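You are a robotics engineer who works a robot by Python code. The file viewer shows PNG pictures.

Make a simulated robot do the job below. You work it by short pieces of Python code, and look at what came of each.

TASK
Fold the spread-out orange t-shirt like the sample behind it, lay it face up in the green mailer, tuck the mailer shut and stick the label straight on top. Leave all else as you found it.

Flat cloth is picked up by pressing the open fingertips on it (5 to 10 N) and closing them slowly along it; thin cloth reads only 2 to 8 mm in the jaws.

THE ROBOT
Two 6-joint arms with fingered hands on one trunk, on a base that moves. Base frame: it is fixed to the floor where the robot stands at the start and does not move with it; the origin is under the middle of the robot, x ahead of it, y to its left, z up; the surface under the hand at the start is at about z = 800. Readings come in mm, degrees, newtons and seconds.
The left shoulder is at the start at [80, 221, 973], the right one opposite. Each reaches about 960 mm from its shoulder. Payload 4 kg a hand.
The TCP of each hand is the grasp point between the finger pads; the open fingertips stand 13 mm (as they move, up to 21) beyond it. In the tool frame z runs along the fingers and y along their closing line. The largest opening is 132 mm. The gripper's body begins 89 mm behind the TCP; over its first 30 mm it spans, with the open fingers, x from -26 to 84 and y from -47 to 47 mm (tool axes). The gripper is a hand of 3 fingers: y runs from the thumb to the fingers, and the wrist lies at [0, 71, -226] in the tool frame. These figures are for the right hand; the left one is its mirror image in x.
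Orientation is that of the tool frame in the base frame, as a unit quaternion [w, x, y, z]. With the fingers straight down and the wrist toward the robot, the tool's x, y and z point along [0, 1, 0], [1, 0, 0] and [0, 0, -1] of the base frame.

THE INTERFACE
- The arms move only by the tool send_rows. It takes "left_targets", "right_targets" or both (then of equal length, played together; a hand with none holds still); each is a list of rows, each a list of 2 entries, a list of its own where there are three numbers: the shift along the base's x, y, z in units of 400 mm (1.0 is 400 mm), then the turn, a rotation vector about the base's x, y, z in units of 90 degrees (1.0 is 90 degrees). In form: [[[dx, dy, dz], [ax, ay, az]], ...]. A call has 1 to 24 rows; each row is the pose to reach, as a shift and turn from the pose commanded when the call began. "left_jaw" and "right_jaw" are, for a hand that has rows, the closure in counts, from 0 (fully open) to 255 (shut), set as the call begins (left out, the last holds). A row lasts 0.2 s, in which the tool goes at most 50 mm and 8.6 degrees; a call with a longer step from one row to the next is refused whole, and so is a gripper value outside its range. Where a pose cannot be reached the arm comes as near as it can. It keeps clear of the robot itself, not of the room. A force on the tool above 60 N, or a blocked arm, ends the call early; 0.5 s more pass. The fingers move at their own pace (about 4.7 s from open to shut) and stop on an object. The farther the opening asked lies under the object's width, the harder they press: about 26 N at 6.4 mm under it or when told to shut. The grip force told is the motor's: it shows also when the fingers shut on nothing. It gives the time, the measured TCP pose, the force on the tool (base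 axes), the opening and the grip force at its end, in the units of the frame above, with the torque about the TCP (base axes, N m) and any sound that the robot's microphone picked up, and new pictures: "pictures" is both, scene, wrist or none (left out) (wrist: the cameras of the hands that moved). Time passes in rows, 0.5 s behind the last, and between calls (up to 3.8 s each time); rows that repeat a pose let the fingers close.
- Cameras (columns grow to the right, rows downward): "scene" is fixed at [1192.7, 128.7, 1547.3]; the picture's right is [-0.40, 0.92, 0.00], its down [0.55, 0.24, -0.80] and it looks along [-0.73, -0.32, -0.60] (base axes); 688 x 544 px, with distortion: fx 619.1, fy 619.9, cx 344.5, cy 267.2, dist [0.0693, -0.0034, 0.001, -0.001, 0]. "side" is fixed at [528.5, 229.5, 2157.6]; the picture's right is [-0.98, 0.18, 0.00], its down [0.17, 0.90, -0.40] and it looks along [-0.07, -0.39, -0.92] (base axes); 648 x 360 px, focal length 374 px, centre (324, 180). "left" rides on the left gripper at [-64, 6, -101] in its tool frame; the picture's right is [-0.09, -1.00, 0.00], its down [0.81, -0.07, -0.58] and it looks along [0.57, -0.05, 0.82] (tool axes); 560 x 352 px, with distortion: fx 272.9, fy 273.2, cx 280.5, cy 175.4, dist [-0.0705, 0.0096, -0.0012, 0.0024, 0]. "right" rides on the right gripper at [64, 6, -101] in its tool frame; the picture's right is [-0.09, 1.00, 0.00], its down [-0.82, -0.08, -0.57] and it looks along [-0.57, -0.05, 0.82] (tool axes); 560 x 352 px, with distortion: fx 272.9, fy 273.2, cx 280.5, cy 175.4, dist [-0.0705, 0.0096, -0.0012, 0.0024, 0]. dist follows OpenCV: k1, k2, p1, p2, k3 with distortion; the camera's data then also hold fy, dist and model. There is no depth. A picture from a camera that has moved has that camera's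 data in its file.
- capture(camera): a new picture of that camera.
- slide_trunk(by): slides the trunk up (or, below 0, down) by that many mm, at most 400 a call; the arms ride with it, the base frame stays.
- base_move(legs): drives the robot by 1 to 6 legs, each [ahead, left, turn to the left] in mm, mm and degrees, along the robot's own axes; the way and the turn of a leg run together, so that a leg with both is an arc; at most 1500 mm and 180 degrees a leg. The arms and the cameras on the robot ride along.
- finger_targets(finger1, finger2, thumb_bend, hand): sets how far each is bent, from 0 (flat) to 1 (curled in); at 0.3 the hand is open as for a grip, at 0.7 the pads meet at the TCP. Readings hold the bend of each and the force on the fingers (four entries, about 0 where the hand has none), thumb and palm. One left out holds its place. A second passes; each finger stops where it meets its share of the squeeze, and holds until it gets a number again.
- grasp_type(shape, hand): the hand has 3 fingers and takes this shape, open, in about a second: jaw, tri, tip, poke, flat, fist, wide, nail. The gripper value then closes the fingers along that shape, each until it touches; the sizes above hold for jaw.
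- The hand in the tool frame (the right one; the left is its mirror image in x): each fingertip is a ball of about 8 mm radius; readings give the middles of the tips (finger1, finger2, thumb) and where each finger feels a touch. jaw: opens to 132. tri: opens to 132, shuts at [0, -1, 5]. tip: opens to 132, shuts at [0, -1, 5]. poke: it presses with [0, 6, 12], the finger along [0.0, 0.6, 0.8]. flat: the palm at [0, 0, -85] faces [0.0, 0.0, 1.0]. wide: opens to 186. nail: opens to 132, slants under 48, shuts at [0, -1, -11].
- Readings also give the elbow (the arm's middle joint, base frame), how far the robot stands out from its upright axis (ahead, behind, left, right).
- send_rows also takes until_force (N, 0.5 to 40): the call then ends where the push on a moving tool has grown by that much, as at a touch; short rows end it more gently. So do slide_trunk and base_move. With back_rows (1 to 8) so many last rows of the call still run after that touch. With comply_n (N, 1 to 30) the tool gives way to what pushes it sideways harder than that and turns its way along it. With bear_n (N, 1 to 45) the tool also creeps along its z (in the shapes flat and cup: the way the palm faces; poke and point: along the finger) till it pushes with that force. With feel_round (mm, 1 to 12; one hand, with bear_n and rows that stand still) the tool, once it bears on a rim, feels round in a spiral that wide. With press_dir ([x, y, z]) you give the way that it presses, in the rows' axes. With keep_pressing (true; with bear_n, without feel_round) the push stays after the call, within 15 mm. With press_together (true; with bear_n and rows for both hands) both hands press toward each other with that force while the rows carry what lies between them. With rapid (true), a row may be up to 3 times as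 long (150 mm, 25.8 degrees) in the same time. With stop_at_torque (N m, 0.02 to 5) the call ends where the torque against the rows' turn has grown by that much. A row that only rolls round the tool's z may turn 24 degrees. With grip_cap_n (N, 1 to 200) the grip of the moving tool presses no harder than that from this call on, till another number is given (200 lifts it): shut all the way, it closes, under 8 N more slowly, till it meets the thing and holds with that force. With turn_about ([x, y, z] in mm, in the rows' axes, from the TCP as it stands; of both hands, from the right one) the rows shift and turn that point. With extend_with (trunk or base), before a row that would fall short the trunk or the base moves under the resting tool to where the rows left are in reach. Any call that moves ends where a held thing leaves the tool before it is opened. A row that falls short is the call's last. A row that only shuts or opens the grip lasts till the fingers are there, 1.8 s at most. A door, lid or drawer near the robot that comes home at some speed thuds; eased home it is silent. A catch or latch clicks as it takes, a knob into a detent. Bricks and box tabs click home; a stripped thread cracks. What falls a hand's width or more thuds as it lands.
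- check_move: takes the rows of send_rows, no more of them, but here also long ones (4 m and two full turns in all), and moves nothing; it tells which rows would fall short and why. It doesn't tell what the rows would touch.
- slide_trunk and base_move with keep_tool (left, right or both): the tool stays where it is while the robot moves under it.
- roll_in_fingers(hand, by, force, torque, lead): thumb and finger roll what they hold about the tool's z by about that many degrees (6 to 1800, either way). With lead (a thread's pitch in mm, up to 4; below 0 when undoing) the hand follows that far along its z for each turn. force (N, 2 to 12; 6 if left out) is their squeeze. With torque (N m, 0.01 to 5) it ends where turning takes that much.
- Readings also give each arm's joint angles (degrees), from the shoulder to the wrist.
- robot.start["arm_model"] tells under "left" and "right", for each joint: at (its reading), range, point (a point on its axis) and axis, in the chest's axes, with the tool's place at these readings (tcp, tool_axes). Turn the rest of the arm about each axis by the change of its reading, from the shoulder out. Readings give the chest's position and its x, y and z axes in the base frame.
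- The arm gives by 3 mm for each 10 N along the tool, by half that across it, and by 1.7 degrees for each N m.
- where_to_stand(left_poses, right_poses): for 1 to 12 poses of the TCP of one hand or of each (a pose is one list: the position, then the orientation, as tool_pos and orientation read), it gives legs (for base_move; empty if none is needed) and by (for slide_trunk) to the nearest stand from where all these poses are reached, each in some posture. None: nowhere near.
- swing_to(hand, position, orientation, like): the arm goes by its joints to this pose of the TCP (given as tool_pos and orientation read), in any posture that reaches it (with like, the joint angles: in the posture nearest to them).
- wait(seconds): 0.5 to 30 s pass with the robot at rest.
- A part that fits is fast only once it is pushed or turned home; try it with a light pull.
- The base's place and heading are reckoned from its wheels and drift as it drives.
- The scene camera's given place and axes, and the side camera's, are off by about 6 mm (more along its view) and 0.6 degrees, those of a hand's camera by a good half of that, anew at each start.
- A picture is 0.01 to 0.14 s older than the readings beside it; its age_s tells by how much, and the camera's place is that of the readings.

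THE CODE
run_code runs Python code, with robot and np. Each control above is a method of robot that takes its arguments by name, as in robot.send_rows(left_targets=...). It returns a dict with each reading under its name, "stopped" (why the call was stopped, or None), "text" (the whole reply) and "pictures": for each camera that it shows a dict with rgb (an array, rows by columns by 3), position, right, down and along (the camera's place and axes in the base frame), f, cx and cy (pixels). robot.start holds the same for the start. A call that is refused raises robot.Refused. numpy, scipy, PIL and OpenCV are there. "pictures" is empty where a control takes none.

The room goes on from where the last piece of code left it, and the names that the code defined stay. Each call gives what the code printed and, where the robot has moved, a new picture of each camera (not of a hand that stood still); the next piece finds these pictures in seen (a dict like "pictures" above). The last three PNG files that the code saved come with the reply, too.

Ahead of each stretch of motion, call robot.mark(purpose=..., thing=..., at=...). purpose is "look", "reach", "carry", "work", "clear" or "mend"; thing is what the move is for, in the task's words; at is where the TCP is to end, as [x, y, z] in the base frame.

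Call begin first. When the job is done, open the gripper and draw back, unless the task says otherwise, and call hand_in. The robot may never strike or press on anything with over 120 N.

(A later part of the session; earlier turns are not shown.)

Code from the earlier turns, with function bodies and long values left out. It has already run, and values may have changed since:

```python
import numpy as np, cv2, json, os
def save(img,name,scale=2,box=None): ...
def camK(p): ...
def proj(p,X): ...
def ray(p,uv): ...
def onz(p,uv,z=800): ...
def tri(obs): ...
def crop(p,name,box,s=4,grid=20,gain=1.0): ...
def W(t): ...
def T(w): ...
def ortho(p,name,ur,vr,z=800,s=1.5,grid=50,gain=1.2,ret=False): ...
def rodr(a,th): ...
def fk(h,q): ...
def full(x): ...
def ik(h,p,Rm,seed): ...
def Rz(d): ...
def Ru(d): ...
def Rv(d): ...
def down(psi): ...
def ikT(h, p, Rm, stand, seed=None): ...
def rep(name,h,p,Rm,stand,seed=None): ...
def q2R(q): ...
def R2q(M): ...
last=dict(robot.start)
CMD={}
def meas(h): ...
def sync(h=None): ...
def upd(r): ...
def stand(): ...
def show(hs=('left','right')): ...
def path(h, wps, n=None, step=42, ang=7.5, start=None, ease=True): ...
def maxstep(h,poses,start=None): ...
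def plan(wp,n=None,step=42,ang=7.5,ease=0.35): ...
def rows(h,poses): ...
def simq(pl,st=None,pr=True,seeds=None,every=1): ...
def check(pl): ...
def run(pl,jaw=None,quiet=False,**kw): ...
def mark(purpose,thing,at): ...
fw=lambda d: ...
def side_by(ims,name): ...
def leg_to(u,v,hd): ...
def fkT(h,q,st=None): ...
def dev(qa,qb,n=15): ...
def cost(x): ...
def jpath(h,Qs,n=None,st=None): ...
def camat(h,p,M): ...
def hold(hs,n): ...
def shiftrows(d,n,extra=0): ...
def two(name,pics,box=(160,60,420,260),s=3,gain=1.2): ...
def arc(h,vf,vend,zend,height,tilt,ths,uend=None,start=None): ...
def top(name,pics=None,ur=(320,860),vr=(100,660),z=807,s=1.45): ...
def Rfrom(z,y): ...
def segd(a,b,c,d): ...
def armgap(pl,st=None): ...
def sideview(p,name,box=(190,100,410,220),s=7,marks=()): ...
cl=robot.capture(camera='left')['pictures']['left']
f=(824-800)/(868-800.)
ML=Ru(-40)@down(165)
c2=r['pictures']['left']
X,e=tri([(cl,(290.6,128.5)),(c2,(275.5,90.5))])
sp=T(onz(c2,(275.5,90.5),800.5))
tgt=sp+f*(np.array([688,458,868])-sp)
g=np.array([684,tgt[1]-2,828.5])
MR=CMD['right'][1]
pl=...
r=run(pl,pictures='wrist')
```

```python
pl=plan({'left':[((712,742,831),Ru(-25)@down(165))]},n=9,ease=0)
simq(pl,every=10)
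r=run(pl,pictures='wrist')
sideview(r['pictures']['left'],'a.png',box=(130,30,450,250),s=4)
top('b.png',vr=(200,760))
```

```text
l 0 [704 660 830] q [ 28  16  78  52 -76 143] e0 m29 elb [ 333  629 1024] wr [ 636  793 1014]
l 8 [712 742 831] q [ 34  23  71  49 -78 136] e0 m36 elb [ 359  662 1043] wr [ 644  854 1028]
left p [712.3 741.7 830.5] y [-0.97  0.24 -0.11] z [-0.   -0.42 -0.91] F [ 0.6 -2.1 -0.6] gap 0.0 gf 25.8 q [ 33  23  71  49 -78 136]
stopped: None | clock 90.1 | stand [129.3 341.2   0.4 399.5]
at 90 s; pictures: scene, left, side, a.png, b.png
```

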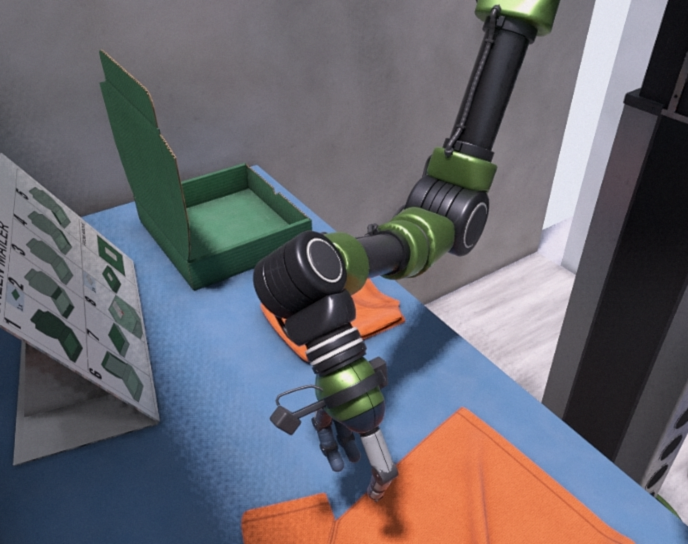

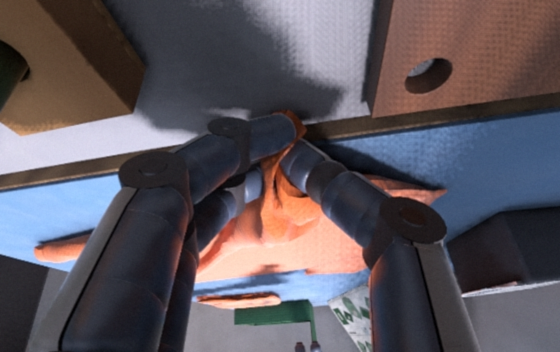

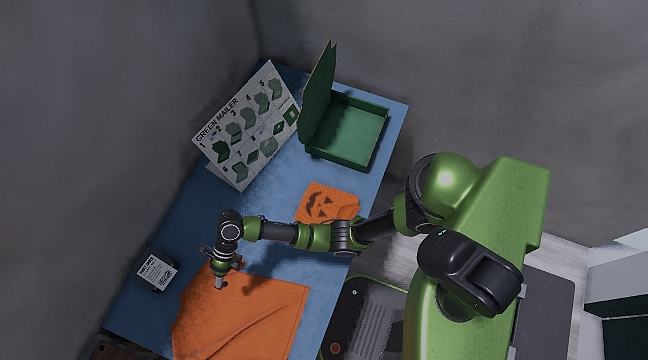

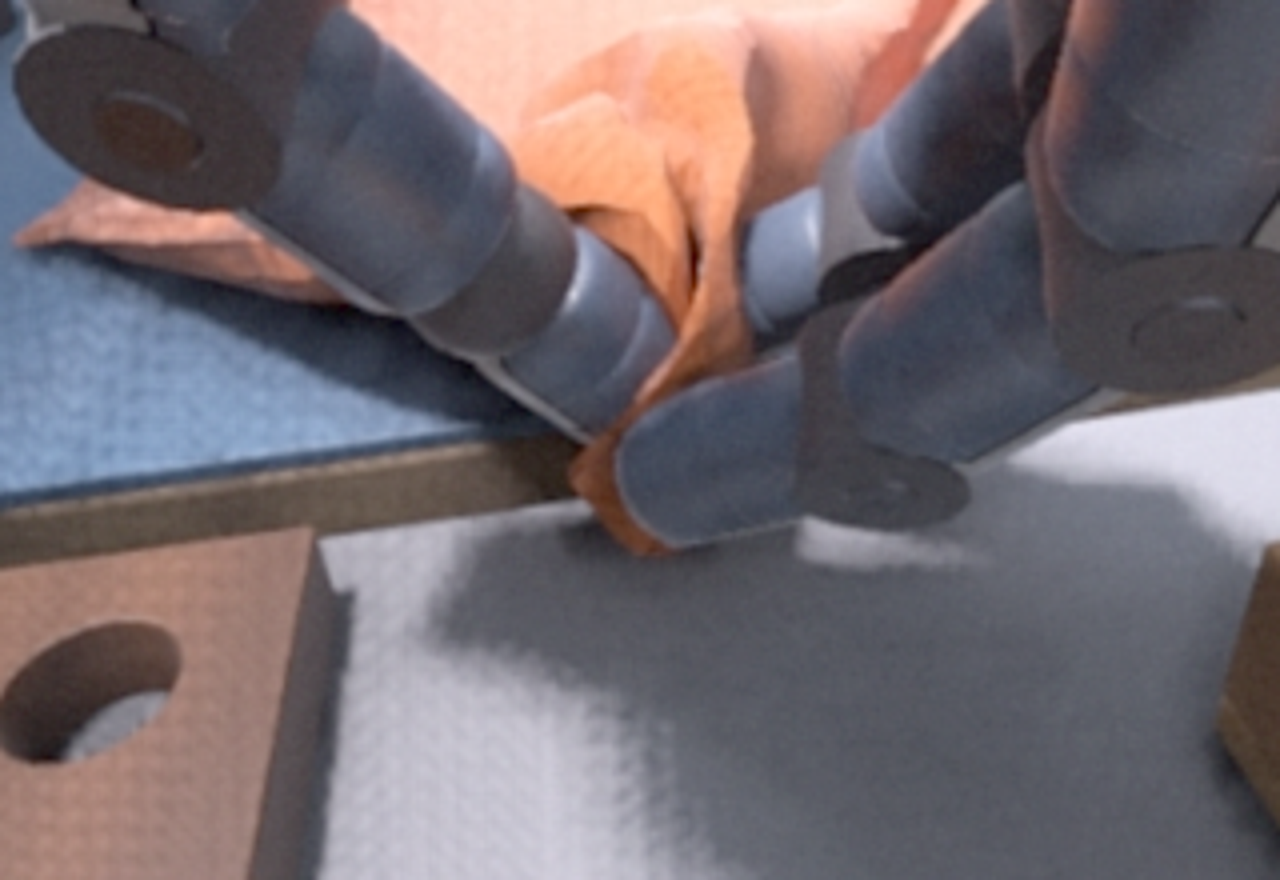

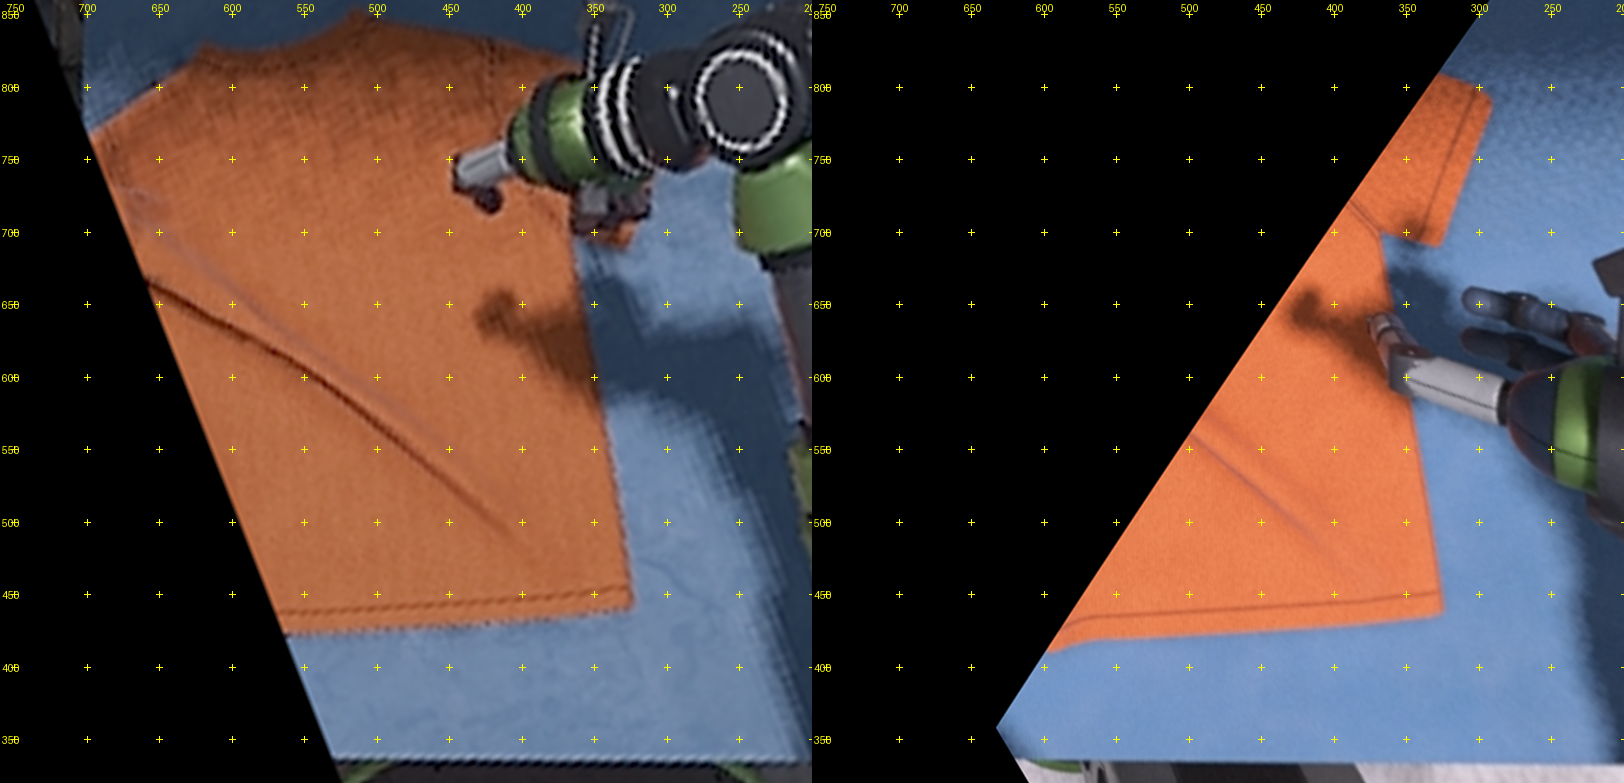

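```python
P10=dict(seen); P10['right']=robot.capture(camera='right')['pictures']['right']
ortho(P10['right'],'a.png',(330,860),(220,800),804,2,50,1.0)
ortho(P10['side'],'b.png',(330,950),(220,800),805,1.8,50,1.3)
crop(P10['right'],'c.png',(0,0,560,352),2.6,0,1.0)
```

```text
at 90 s; pictures: a.png, b.png, c.png
```

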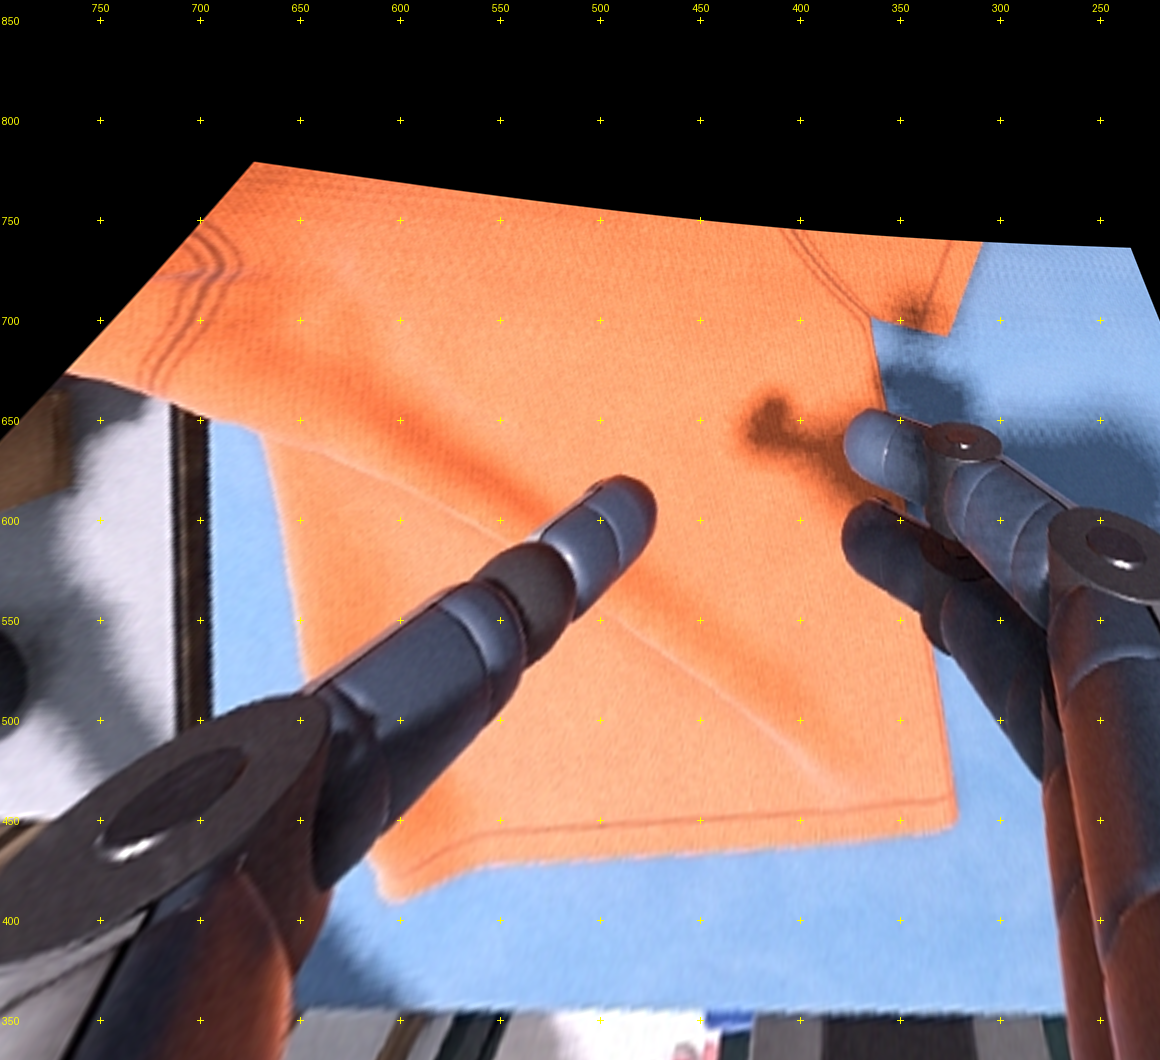

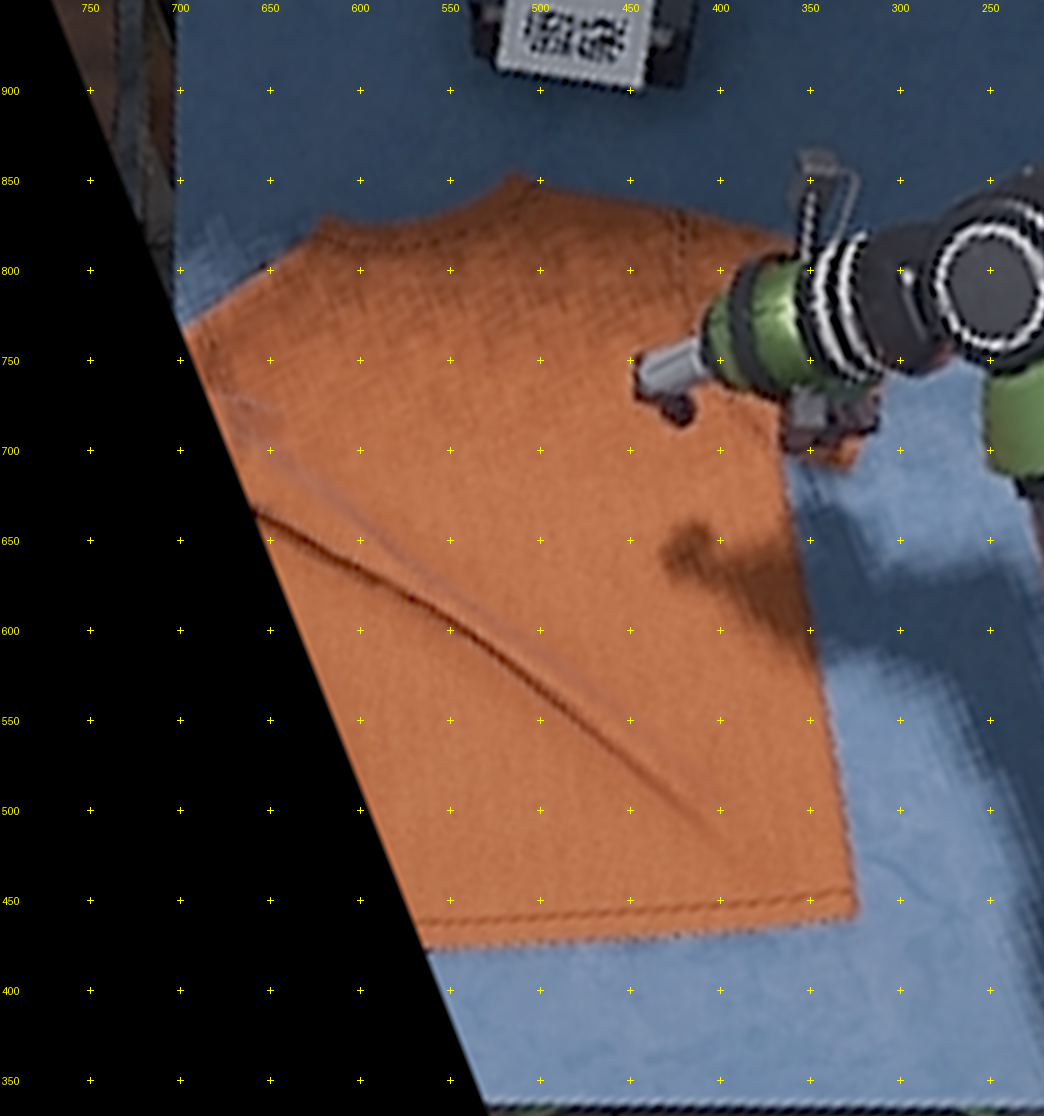

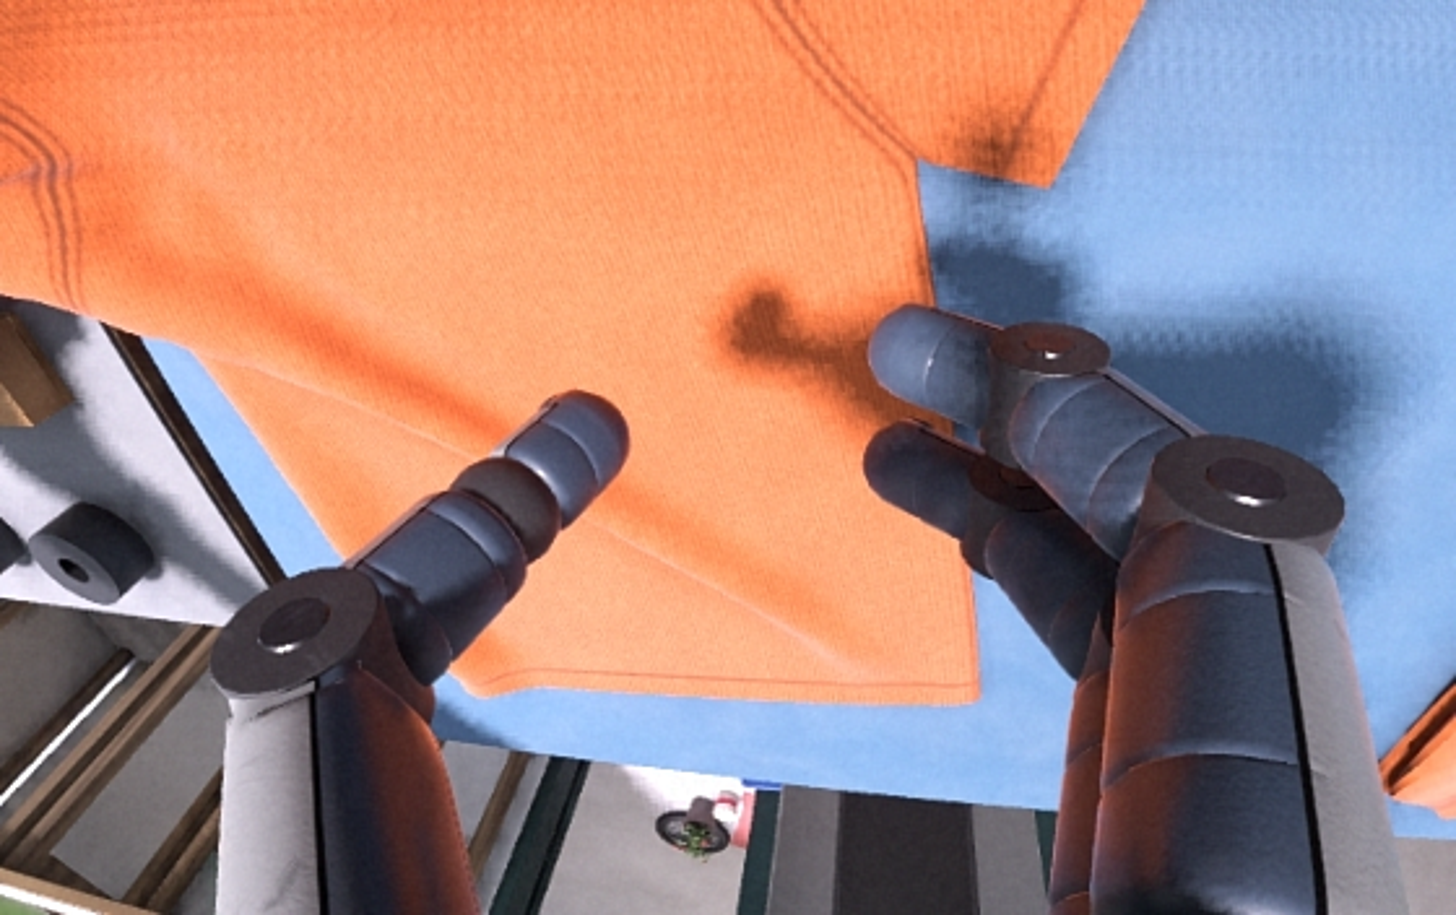

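```python
sync()
ML=CMD['left'][1]
mark('clear','orange t-shirt (left sleeve)',(710,730,870))
r=run(plan({'left':[((711,728,830),ML)]},n=3,ease=0),quiet=True)
r=run(hold(('left',),1),jaw={'left':196},quiet=True)
pl=plan({'left':[((711,742,868),ML),((650,660,905),Ru(-15)@down(145)),((500,430,885),down(105)),((460,356,842),down(98))],
         'right':[((745,350,890),down(-98)),((770,332,842),down(-103))]})
res=armgap(pl)
mark('reach','orange t-shirt (right sleeve and hem corner)',(460,356,842))
r=run(pl,jaw={'right':185},pictures='wrist')
a=ortho(r['pictures']['left'],None,(400,540),(270,440),803,4.5,20,1.0,True)
b=ortho(r['pictures']['right'],None,(690,830),(250,420),803,4.5,20,1.0,True)
side_by([a,b],'a.png')
top('b.png',vr=(200,760))
```

```text
arm gap [282 285 277 258 234 213 195 180 170 169 164 136 116 103  94  84] {'left': 'err 0 marg 18 low 996', 'right': 'err 0 marg 24 low 1043'}
left p [459.4 355.7 842.6] y [-0.15  0.99 -0.  ] z [ 0. -0. -1.] F [-0.1 -0.6 -0.2] gap 30.6 gf 0.2 q [-30 -15 122  31 -81 130]
right p [769.6 331.5 842.9] y [-0.23 -0.97  0.  ] z [ 0. -0. -1.] F [-0.2  0.2  0.7] gap 35.4 gf 0.1 q [-14  29  67  35 -78 116]
stopped: None | clock 96.3 | stand [128.3 340.    0.4 399.5]
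at 96 s; pictures: scene, right, left, side, a.png, b.png
```

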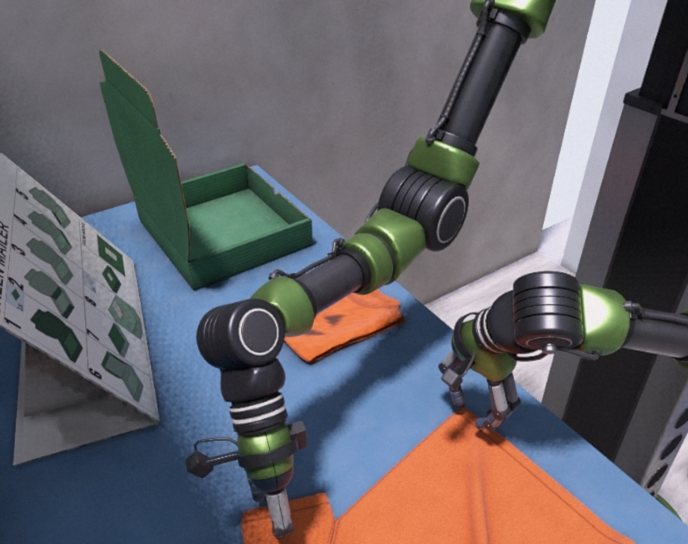

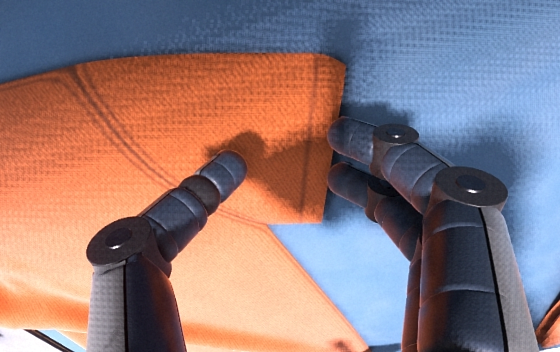

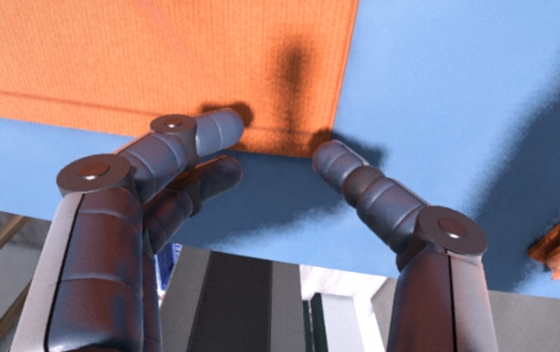

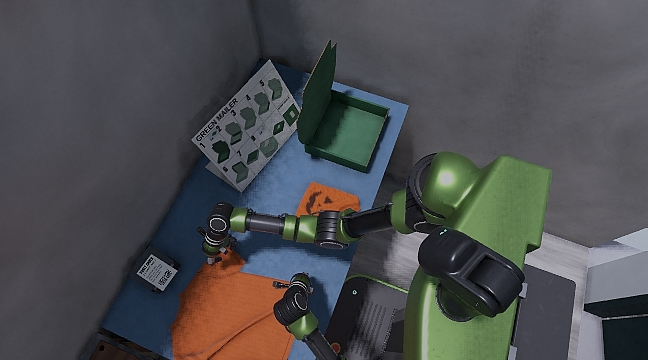

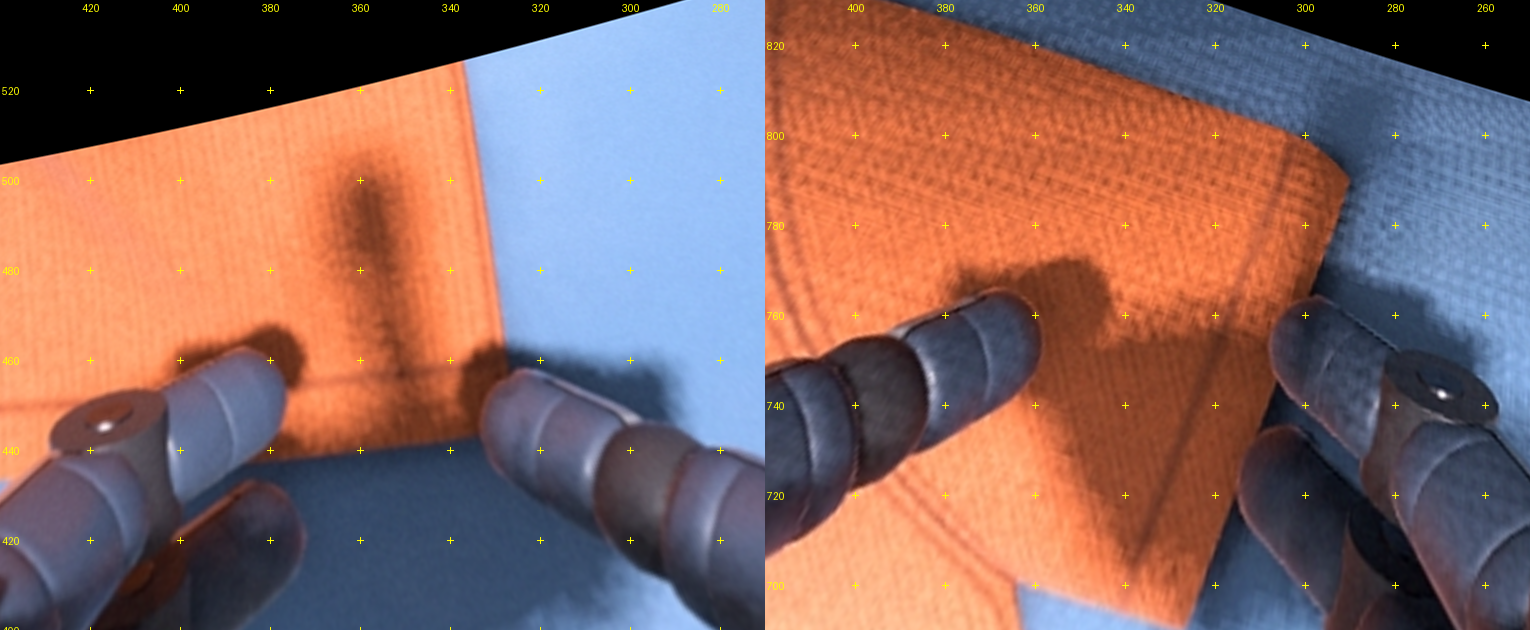

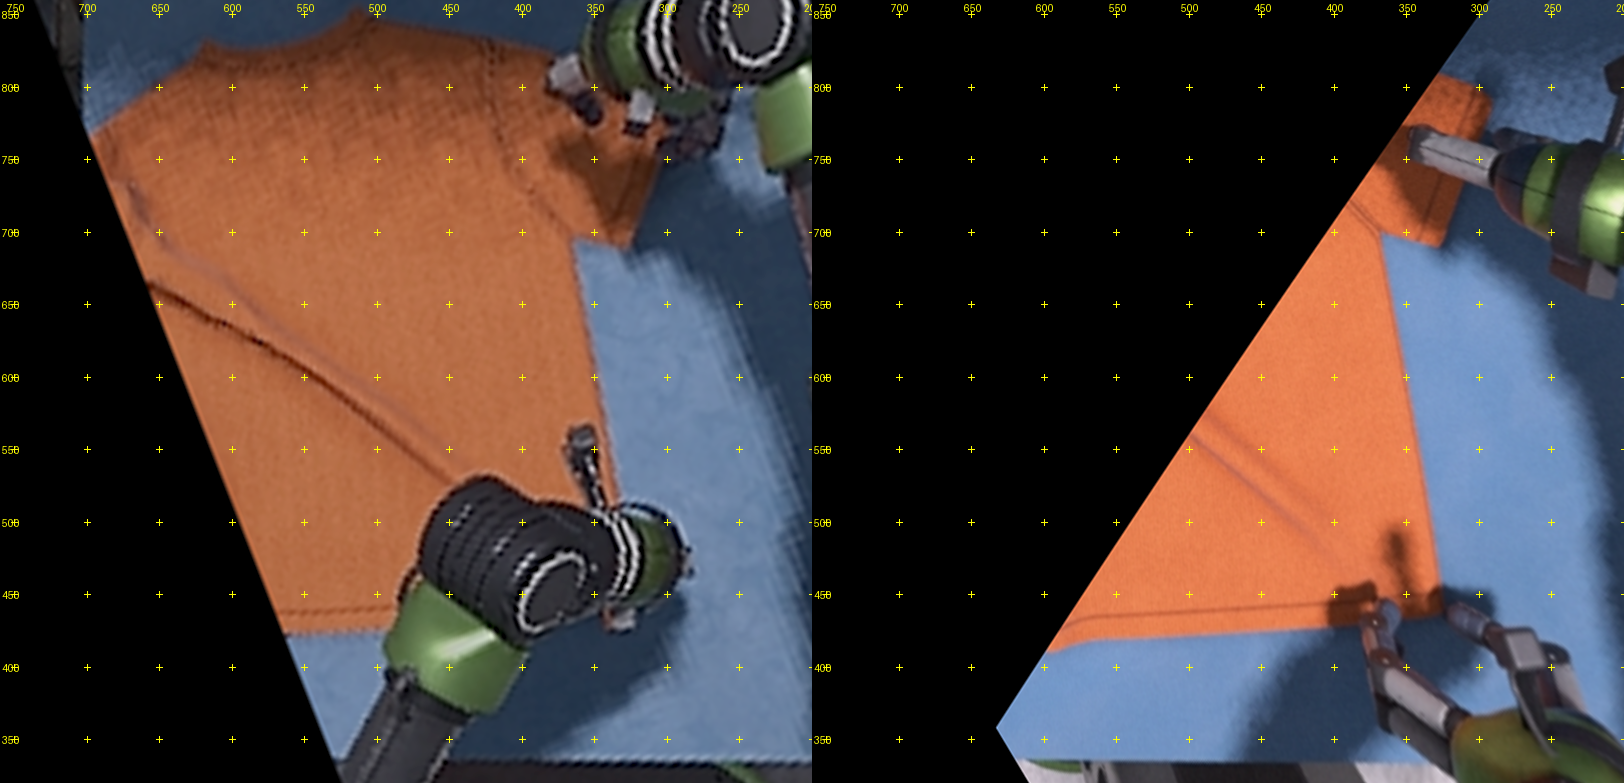

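```python
def seat(hs,target=3.0,zmin=815.5):
    # lower in small steps till each hand bears about target N more than in free air
    for k in range(5):
        d={}
        for h in hs:
            f=T(last[h+'_force'])[2]-F0[h]
            if f<target-0.9 and meas(h)[0][2]>zmin: d[h]=(0,0,-min(1.2,max(0.4,(target-f)*0.42)))
        if not d: break
        run(shiftrows(d,1,1),quiet=True)
        print({h:(round(meas(h)[0][2],1),round(T(last[h+'_force'])[2]-F0[h],1)) for h in hs})
F0={h:T(last[h+'_force'])[2] for h in('left','right')}
pl=plan({'left':[((461,357,817.6),Ru(1)@down(98))],'right':[((770,332,817.2),Ru(-1)@down(-103))]},n=6,ease=0.9)
r=run(pl)
seat(('left','right'))
pics={h:robot.capture(camera=h)['pictures'][h] for h in('left','right')}
two('a.png',pics)
for h in('left','right'): print(last[h+'_fingertips'])
```

```text
left p [460.9 356.7 818.6] y [-0.15  0.99  0.01] z [-0.    0.01 -1.  ] F [-0.2 -1.  -0.2] gap 30.6 gf 0.1 q [-30 -15 118  31 -78 128]
right p [769.5 331.2 817.7] y [-0.23 -0.97  0.01] z [ 0.01 -0.02 -1.  ] F [-0.3  0.1  1. ] gap 35.4 gf 0.0 q [-15  30  63  35 -74 114]
stopped: None | clock 98.3 | stand [128.2 340.1   0.4 399.5]
{'left': (np.float64(817.6), np.float64(0.1)), 'right': (np.float64(817.2), np.float64(1.7))}
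{'left': (np.float64(816.4), np.float64(0.5)), 'right': (np.float64(817.0), np.float64(3.0))}
{'left': (np.float64(815.9), np.float64(2.6)), 'right': (np.float64(816.5), np.float64(2.7))}
[[-12.4, 23.4, 4.8], [11.9, 22.9, 5.1], [0.4, -24.0, 4.4]]
[[12.1, 26.2, 4.2], [-12.8, 26.7, 5.4], [-0.5, -27.2, 3.4]]
at 100 s; pictures: scene, right, left, side, a.png
```

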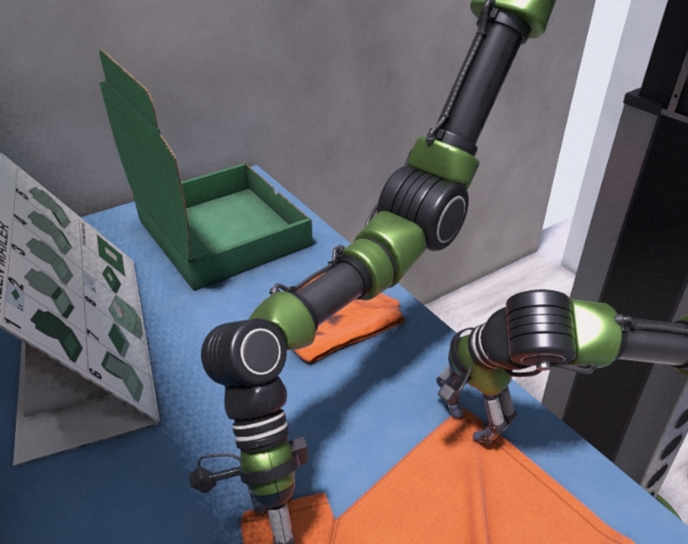

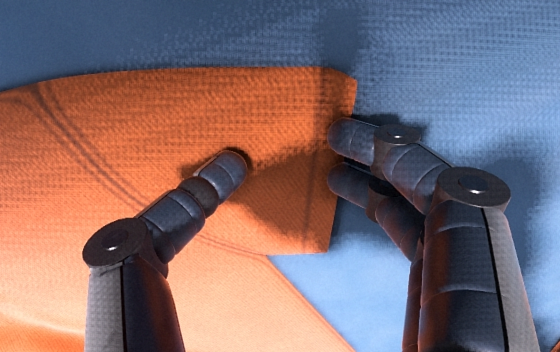

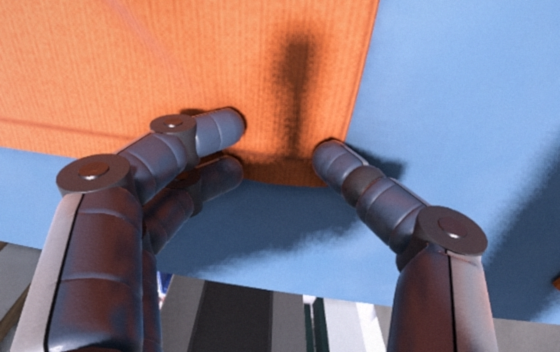

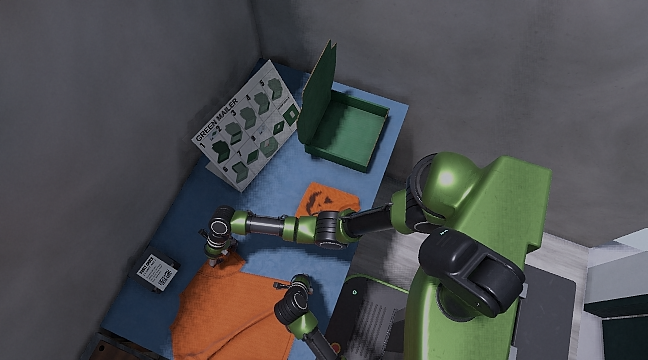

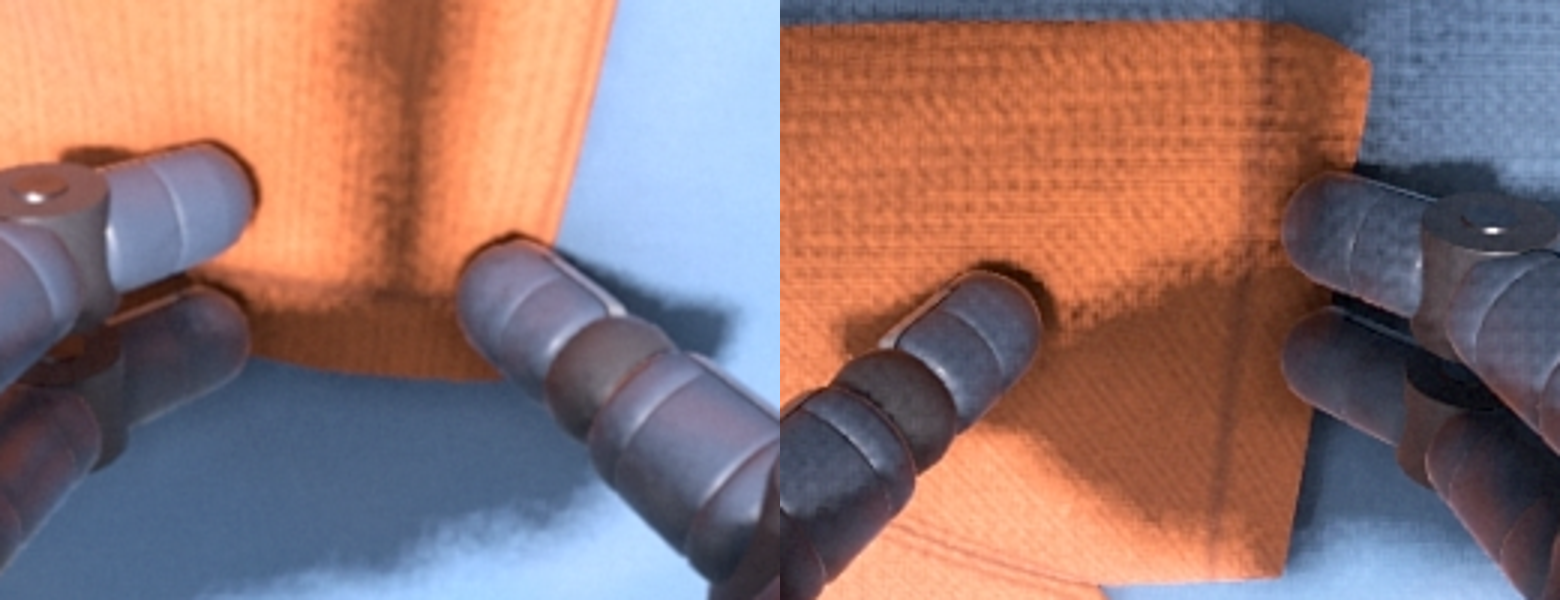

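```python
mark('work','orange t-shirt (pinch right side)',CMD['right'][0])
r=run(hold(('left','right'),1),jaw={'left':255,'right':255},pictures='wrist')
two('a.png',r['pictures'])
for h in('left','right'): print(last[h+'_fingertips'])
```

```text
left p [461.2 356.5 816.3] y [-0.15  0.99  0.01] z [-0.    0.01 -1.  ] F [ 0.2 -0.2  3.8] gap 0.0 gf 26.2 q [-30 -15 118  31 -78 128]
right p [770.5 331.  815.9] y [-0.23 -0.97  0.01] z [ 0.01 -0.02 -1.  ] F [-0.4  0.   1.5] gap 7.5 gf 26.0 q [-15  30  62  35 -74 113]
stopped: None | clock 102.5 | stand [128.  340.1   0.4 399.5]
[[-12.6, 5.0, 5.5], [11.7, 6.3, 6.1], [0.2, -5.8, 5.0]]
[[12.3, 5.1, 2.9], [-12.4, 6.8, 2.5], [-0.1, -3.4, -0.8]]
at 103 s; pictures: scene, right, left, side, a.png
```

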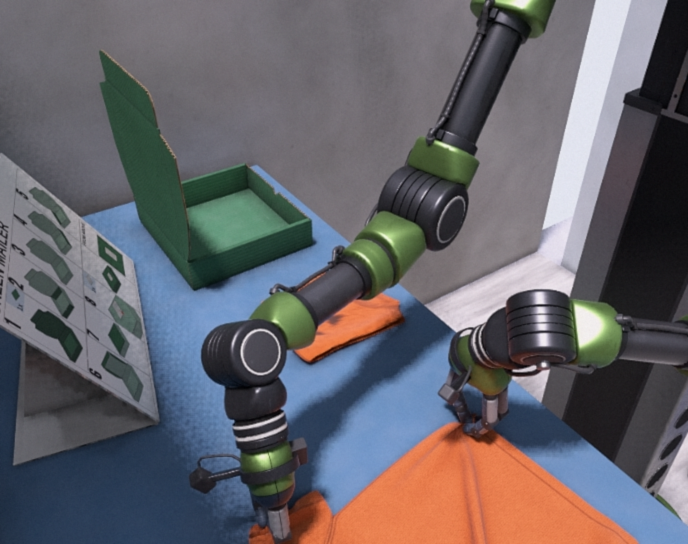

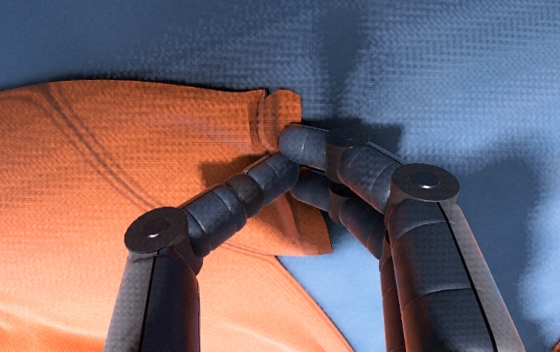

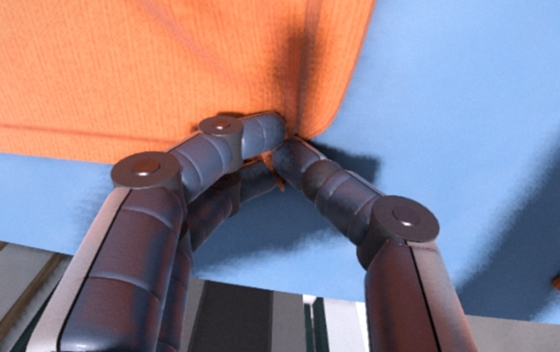

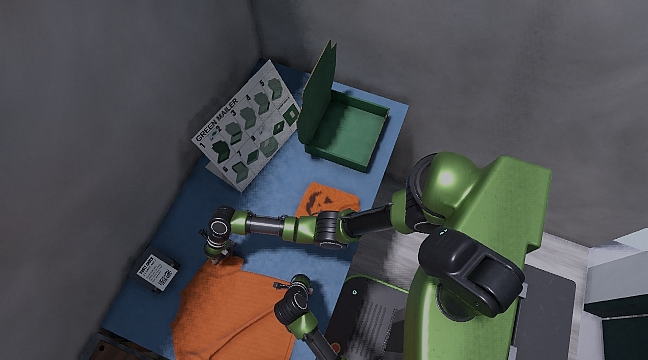

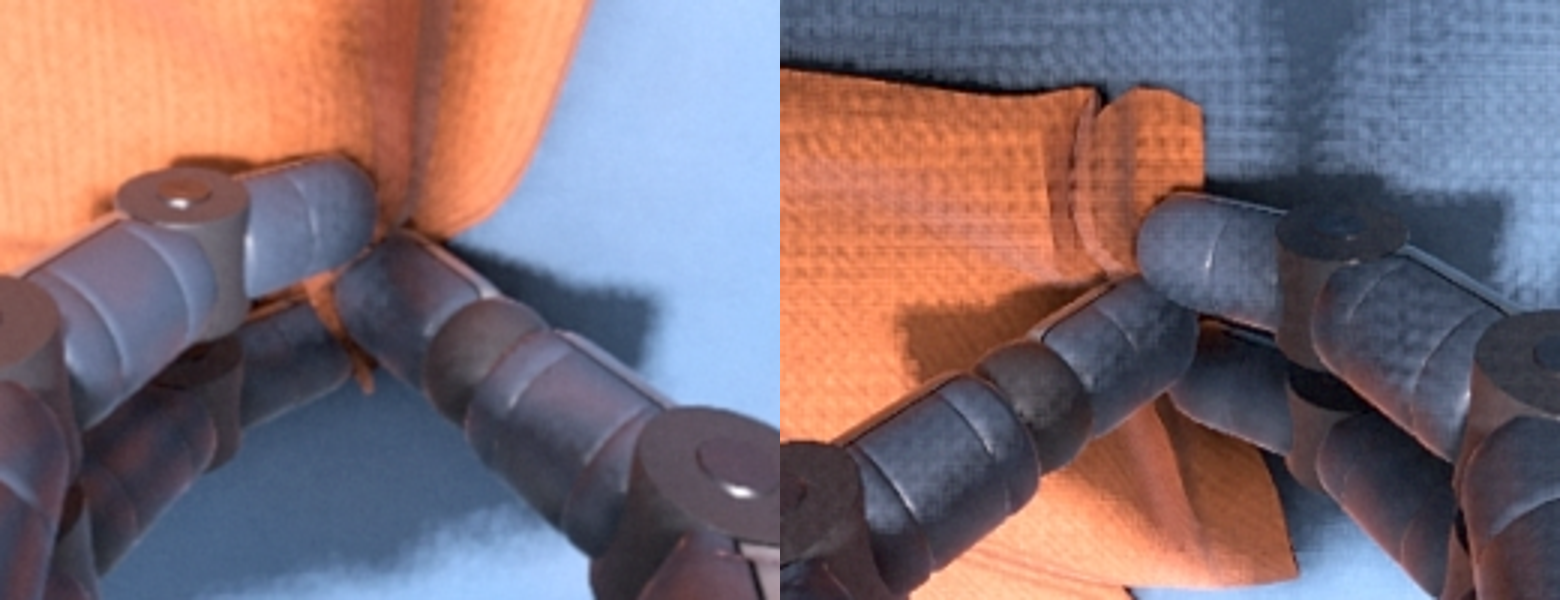

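```python
r=run(shiftrows({'left':(0,-1,9),'right':(0,-2,12)},3),pictures='wrist')
two('a.png',r['pictures'])
for h in('left','right'): print(last[h+'_fingertips'])
crop(robot.capture(camera='scene')['pictures']['scene'],'b.png',(220,400,520,544),5,0,1.0)
```

```text
left p [460.5 356.2 823.7] y [-0.15  0.99  0.01] z [-0.    0.01 -1.  ] F [ 0.2 -0.6 -0.3] gap 0.0 gf 25.7 q [-30 -15 119  31 -79 129]
right p [770.3 329.1 827.5] y [-0.23 -0.97  0.01] z [ 0.01 -0.02 -1.  ] F [ 0.5 -0.  -0.4] gap 7.5 gf 25.5 q [-14  29  65  35 -76 114]
stopped: None | clock 103.6 | stand [128.3 340.1   0.4 399.5]
[[-12.6, 5.0, 5.5], [11.7, 6.3, 6.1], [0.2, -5.8, 5.0]]
[[12.3, 5.1, 2.9], [-12.4, 6.8, 2.5], [-0.1, -3.4, -0.8]]
at 104 s; pictures: scene, right, left, side, a.png, b.png
```

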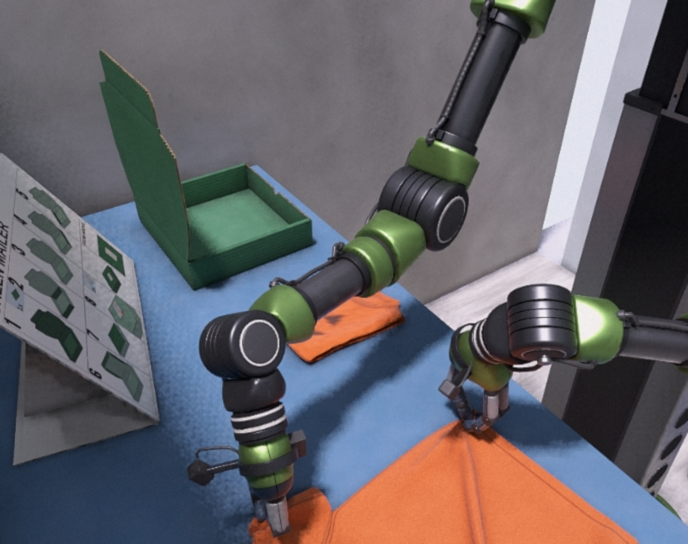

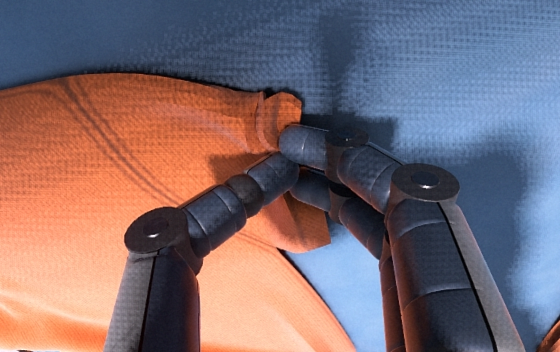

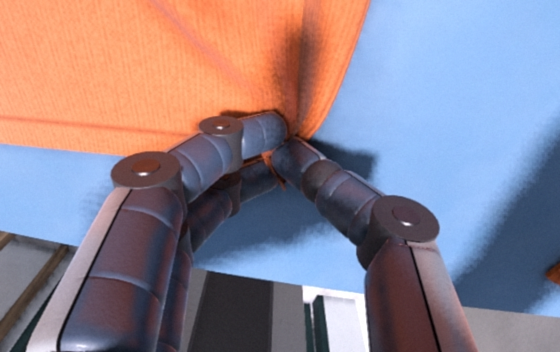

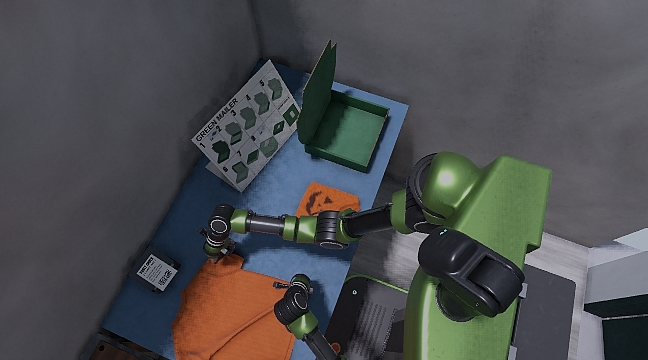

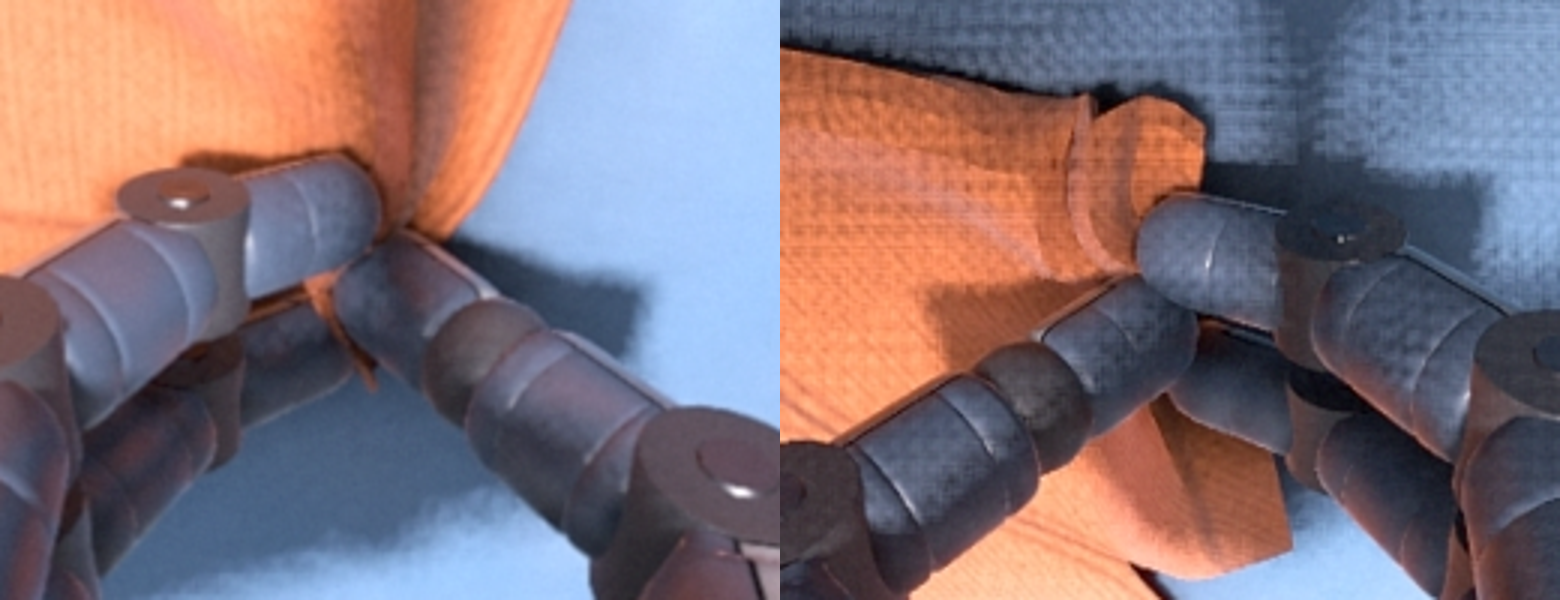

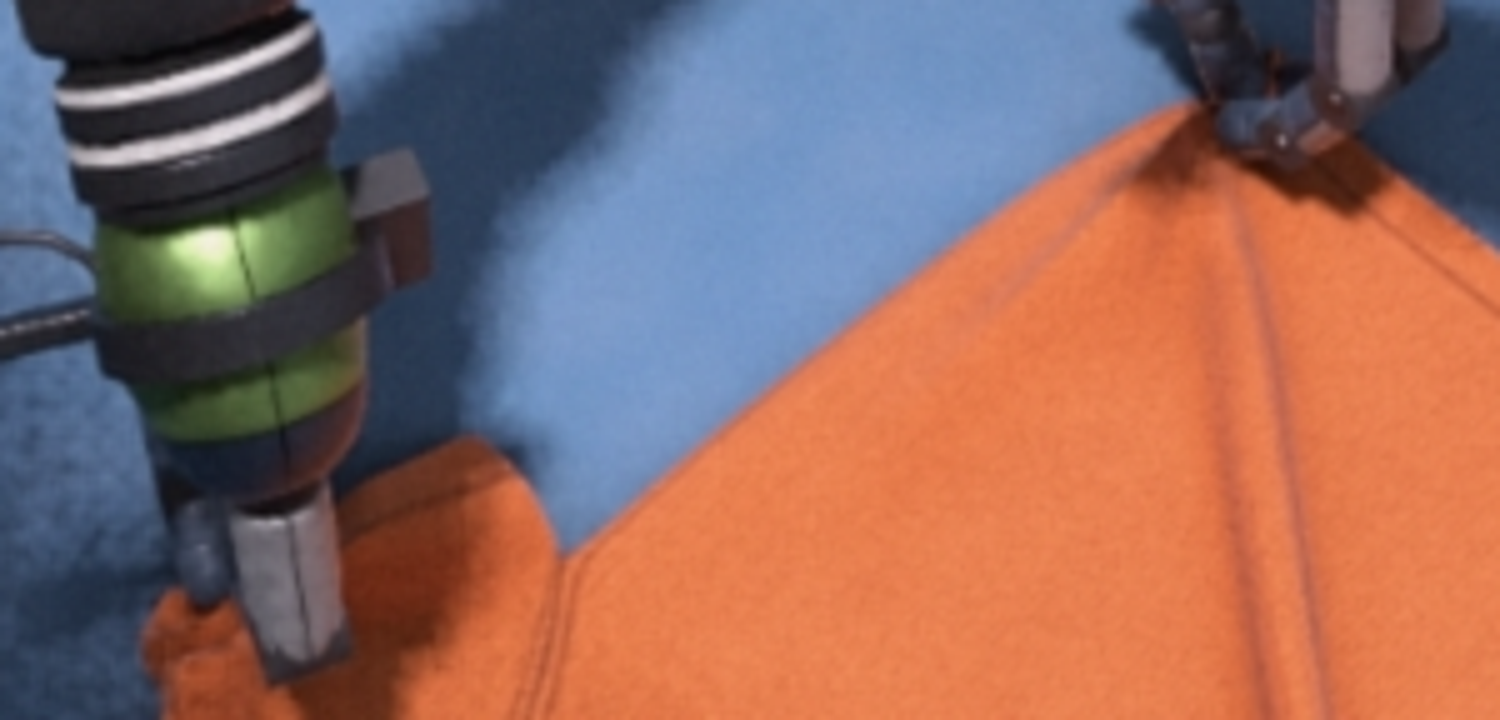

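```python
pl=plan({'left':[((420,310,824),down(93)),((395,275,824),down(90)),((392,246,824),down(90))],
         'right':[((724,258,826),down(-108)),((697,203,826),down(-111)),((694,168,826),down(-111))]},n=13)
armgap(pl)
mark('mend','orange t-shirt (draw it back, square)',(694,168,826))
r=run(pl,pictures='wrist')
top('a.png')
two('b.png',r['pictures'],(0,0,560,352),1.45,1.0)
```

```text
arm gap [83 82 81 80 78 77 73 69 65 61 57 54 51] {'left': 'err 0 marg 27 low 997', 'right': 'err 0 marg 27 low 1015'}
left p [391.6 246.6 824.6] y [-0.01  1.   -0.  ] z [-0. -0. -1.] F [ 0.8 -0.7 -0.5] gap 0.0 gf 25.8 q [-53 -11 116  24 -72 142]
right p [693.7 166.4 826.1] y [-0.36 -0.93 -0.  ] z [ 0.  0. -1.] F [-0.2  0.1  0.3] gap 7.5 gf 26.3 q [  3  12  90  38 -88 112]
stopped: None | clock 107.6 | stand [127.7 339.2   0.4 399.5]
at 108 s; pictures: scene, right, left, side, a.png, b.png
```

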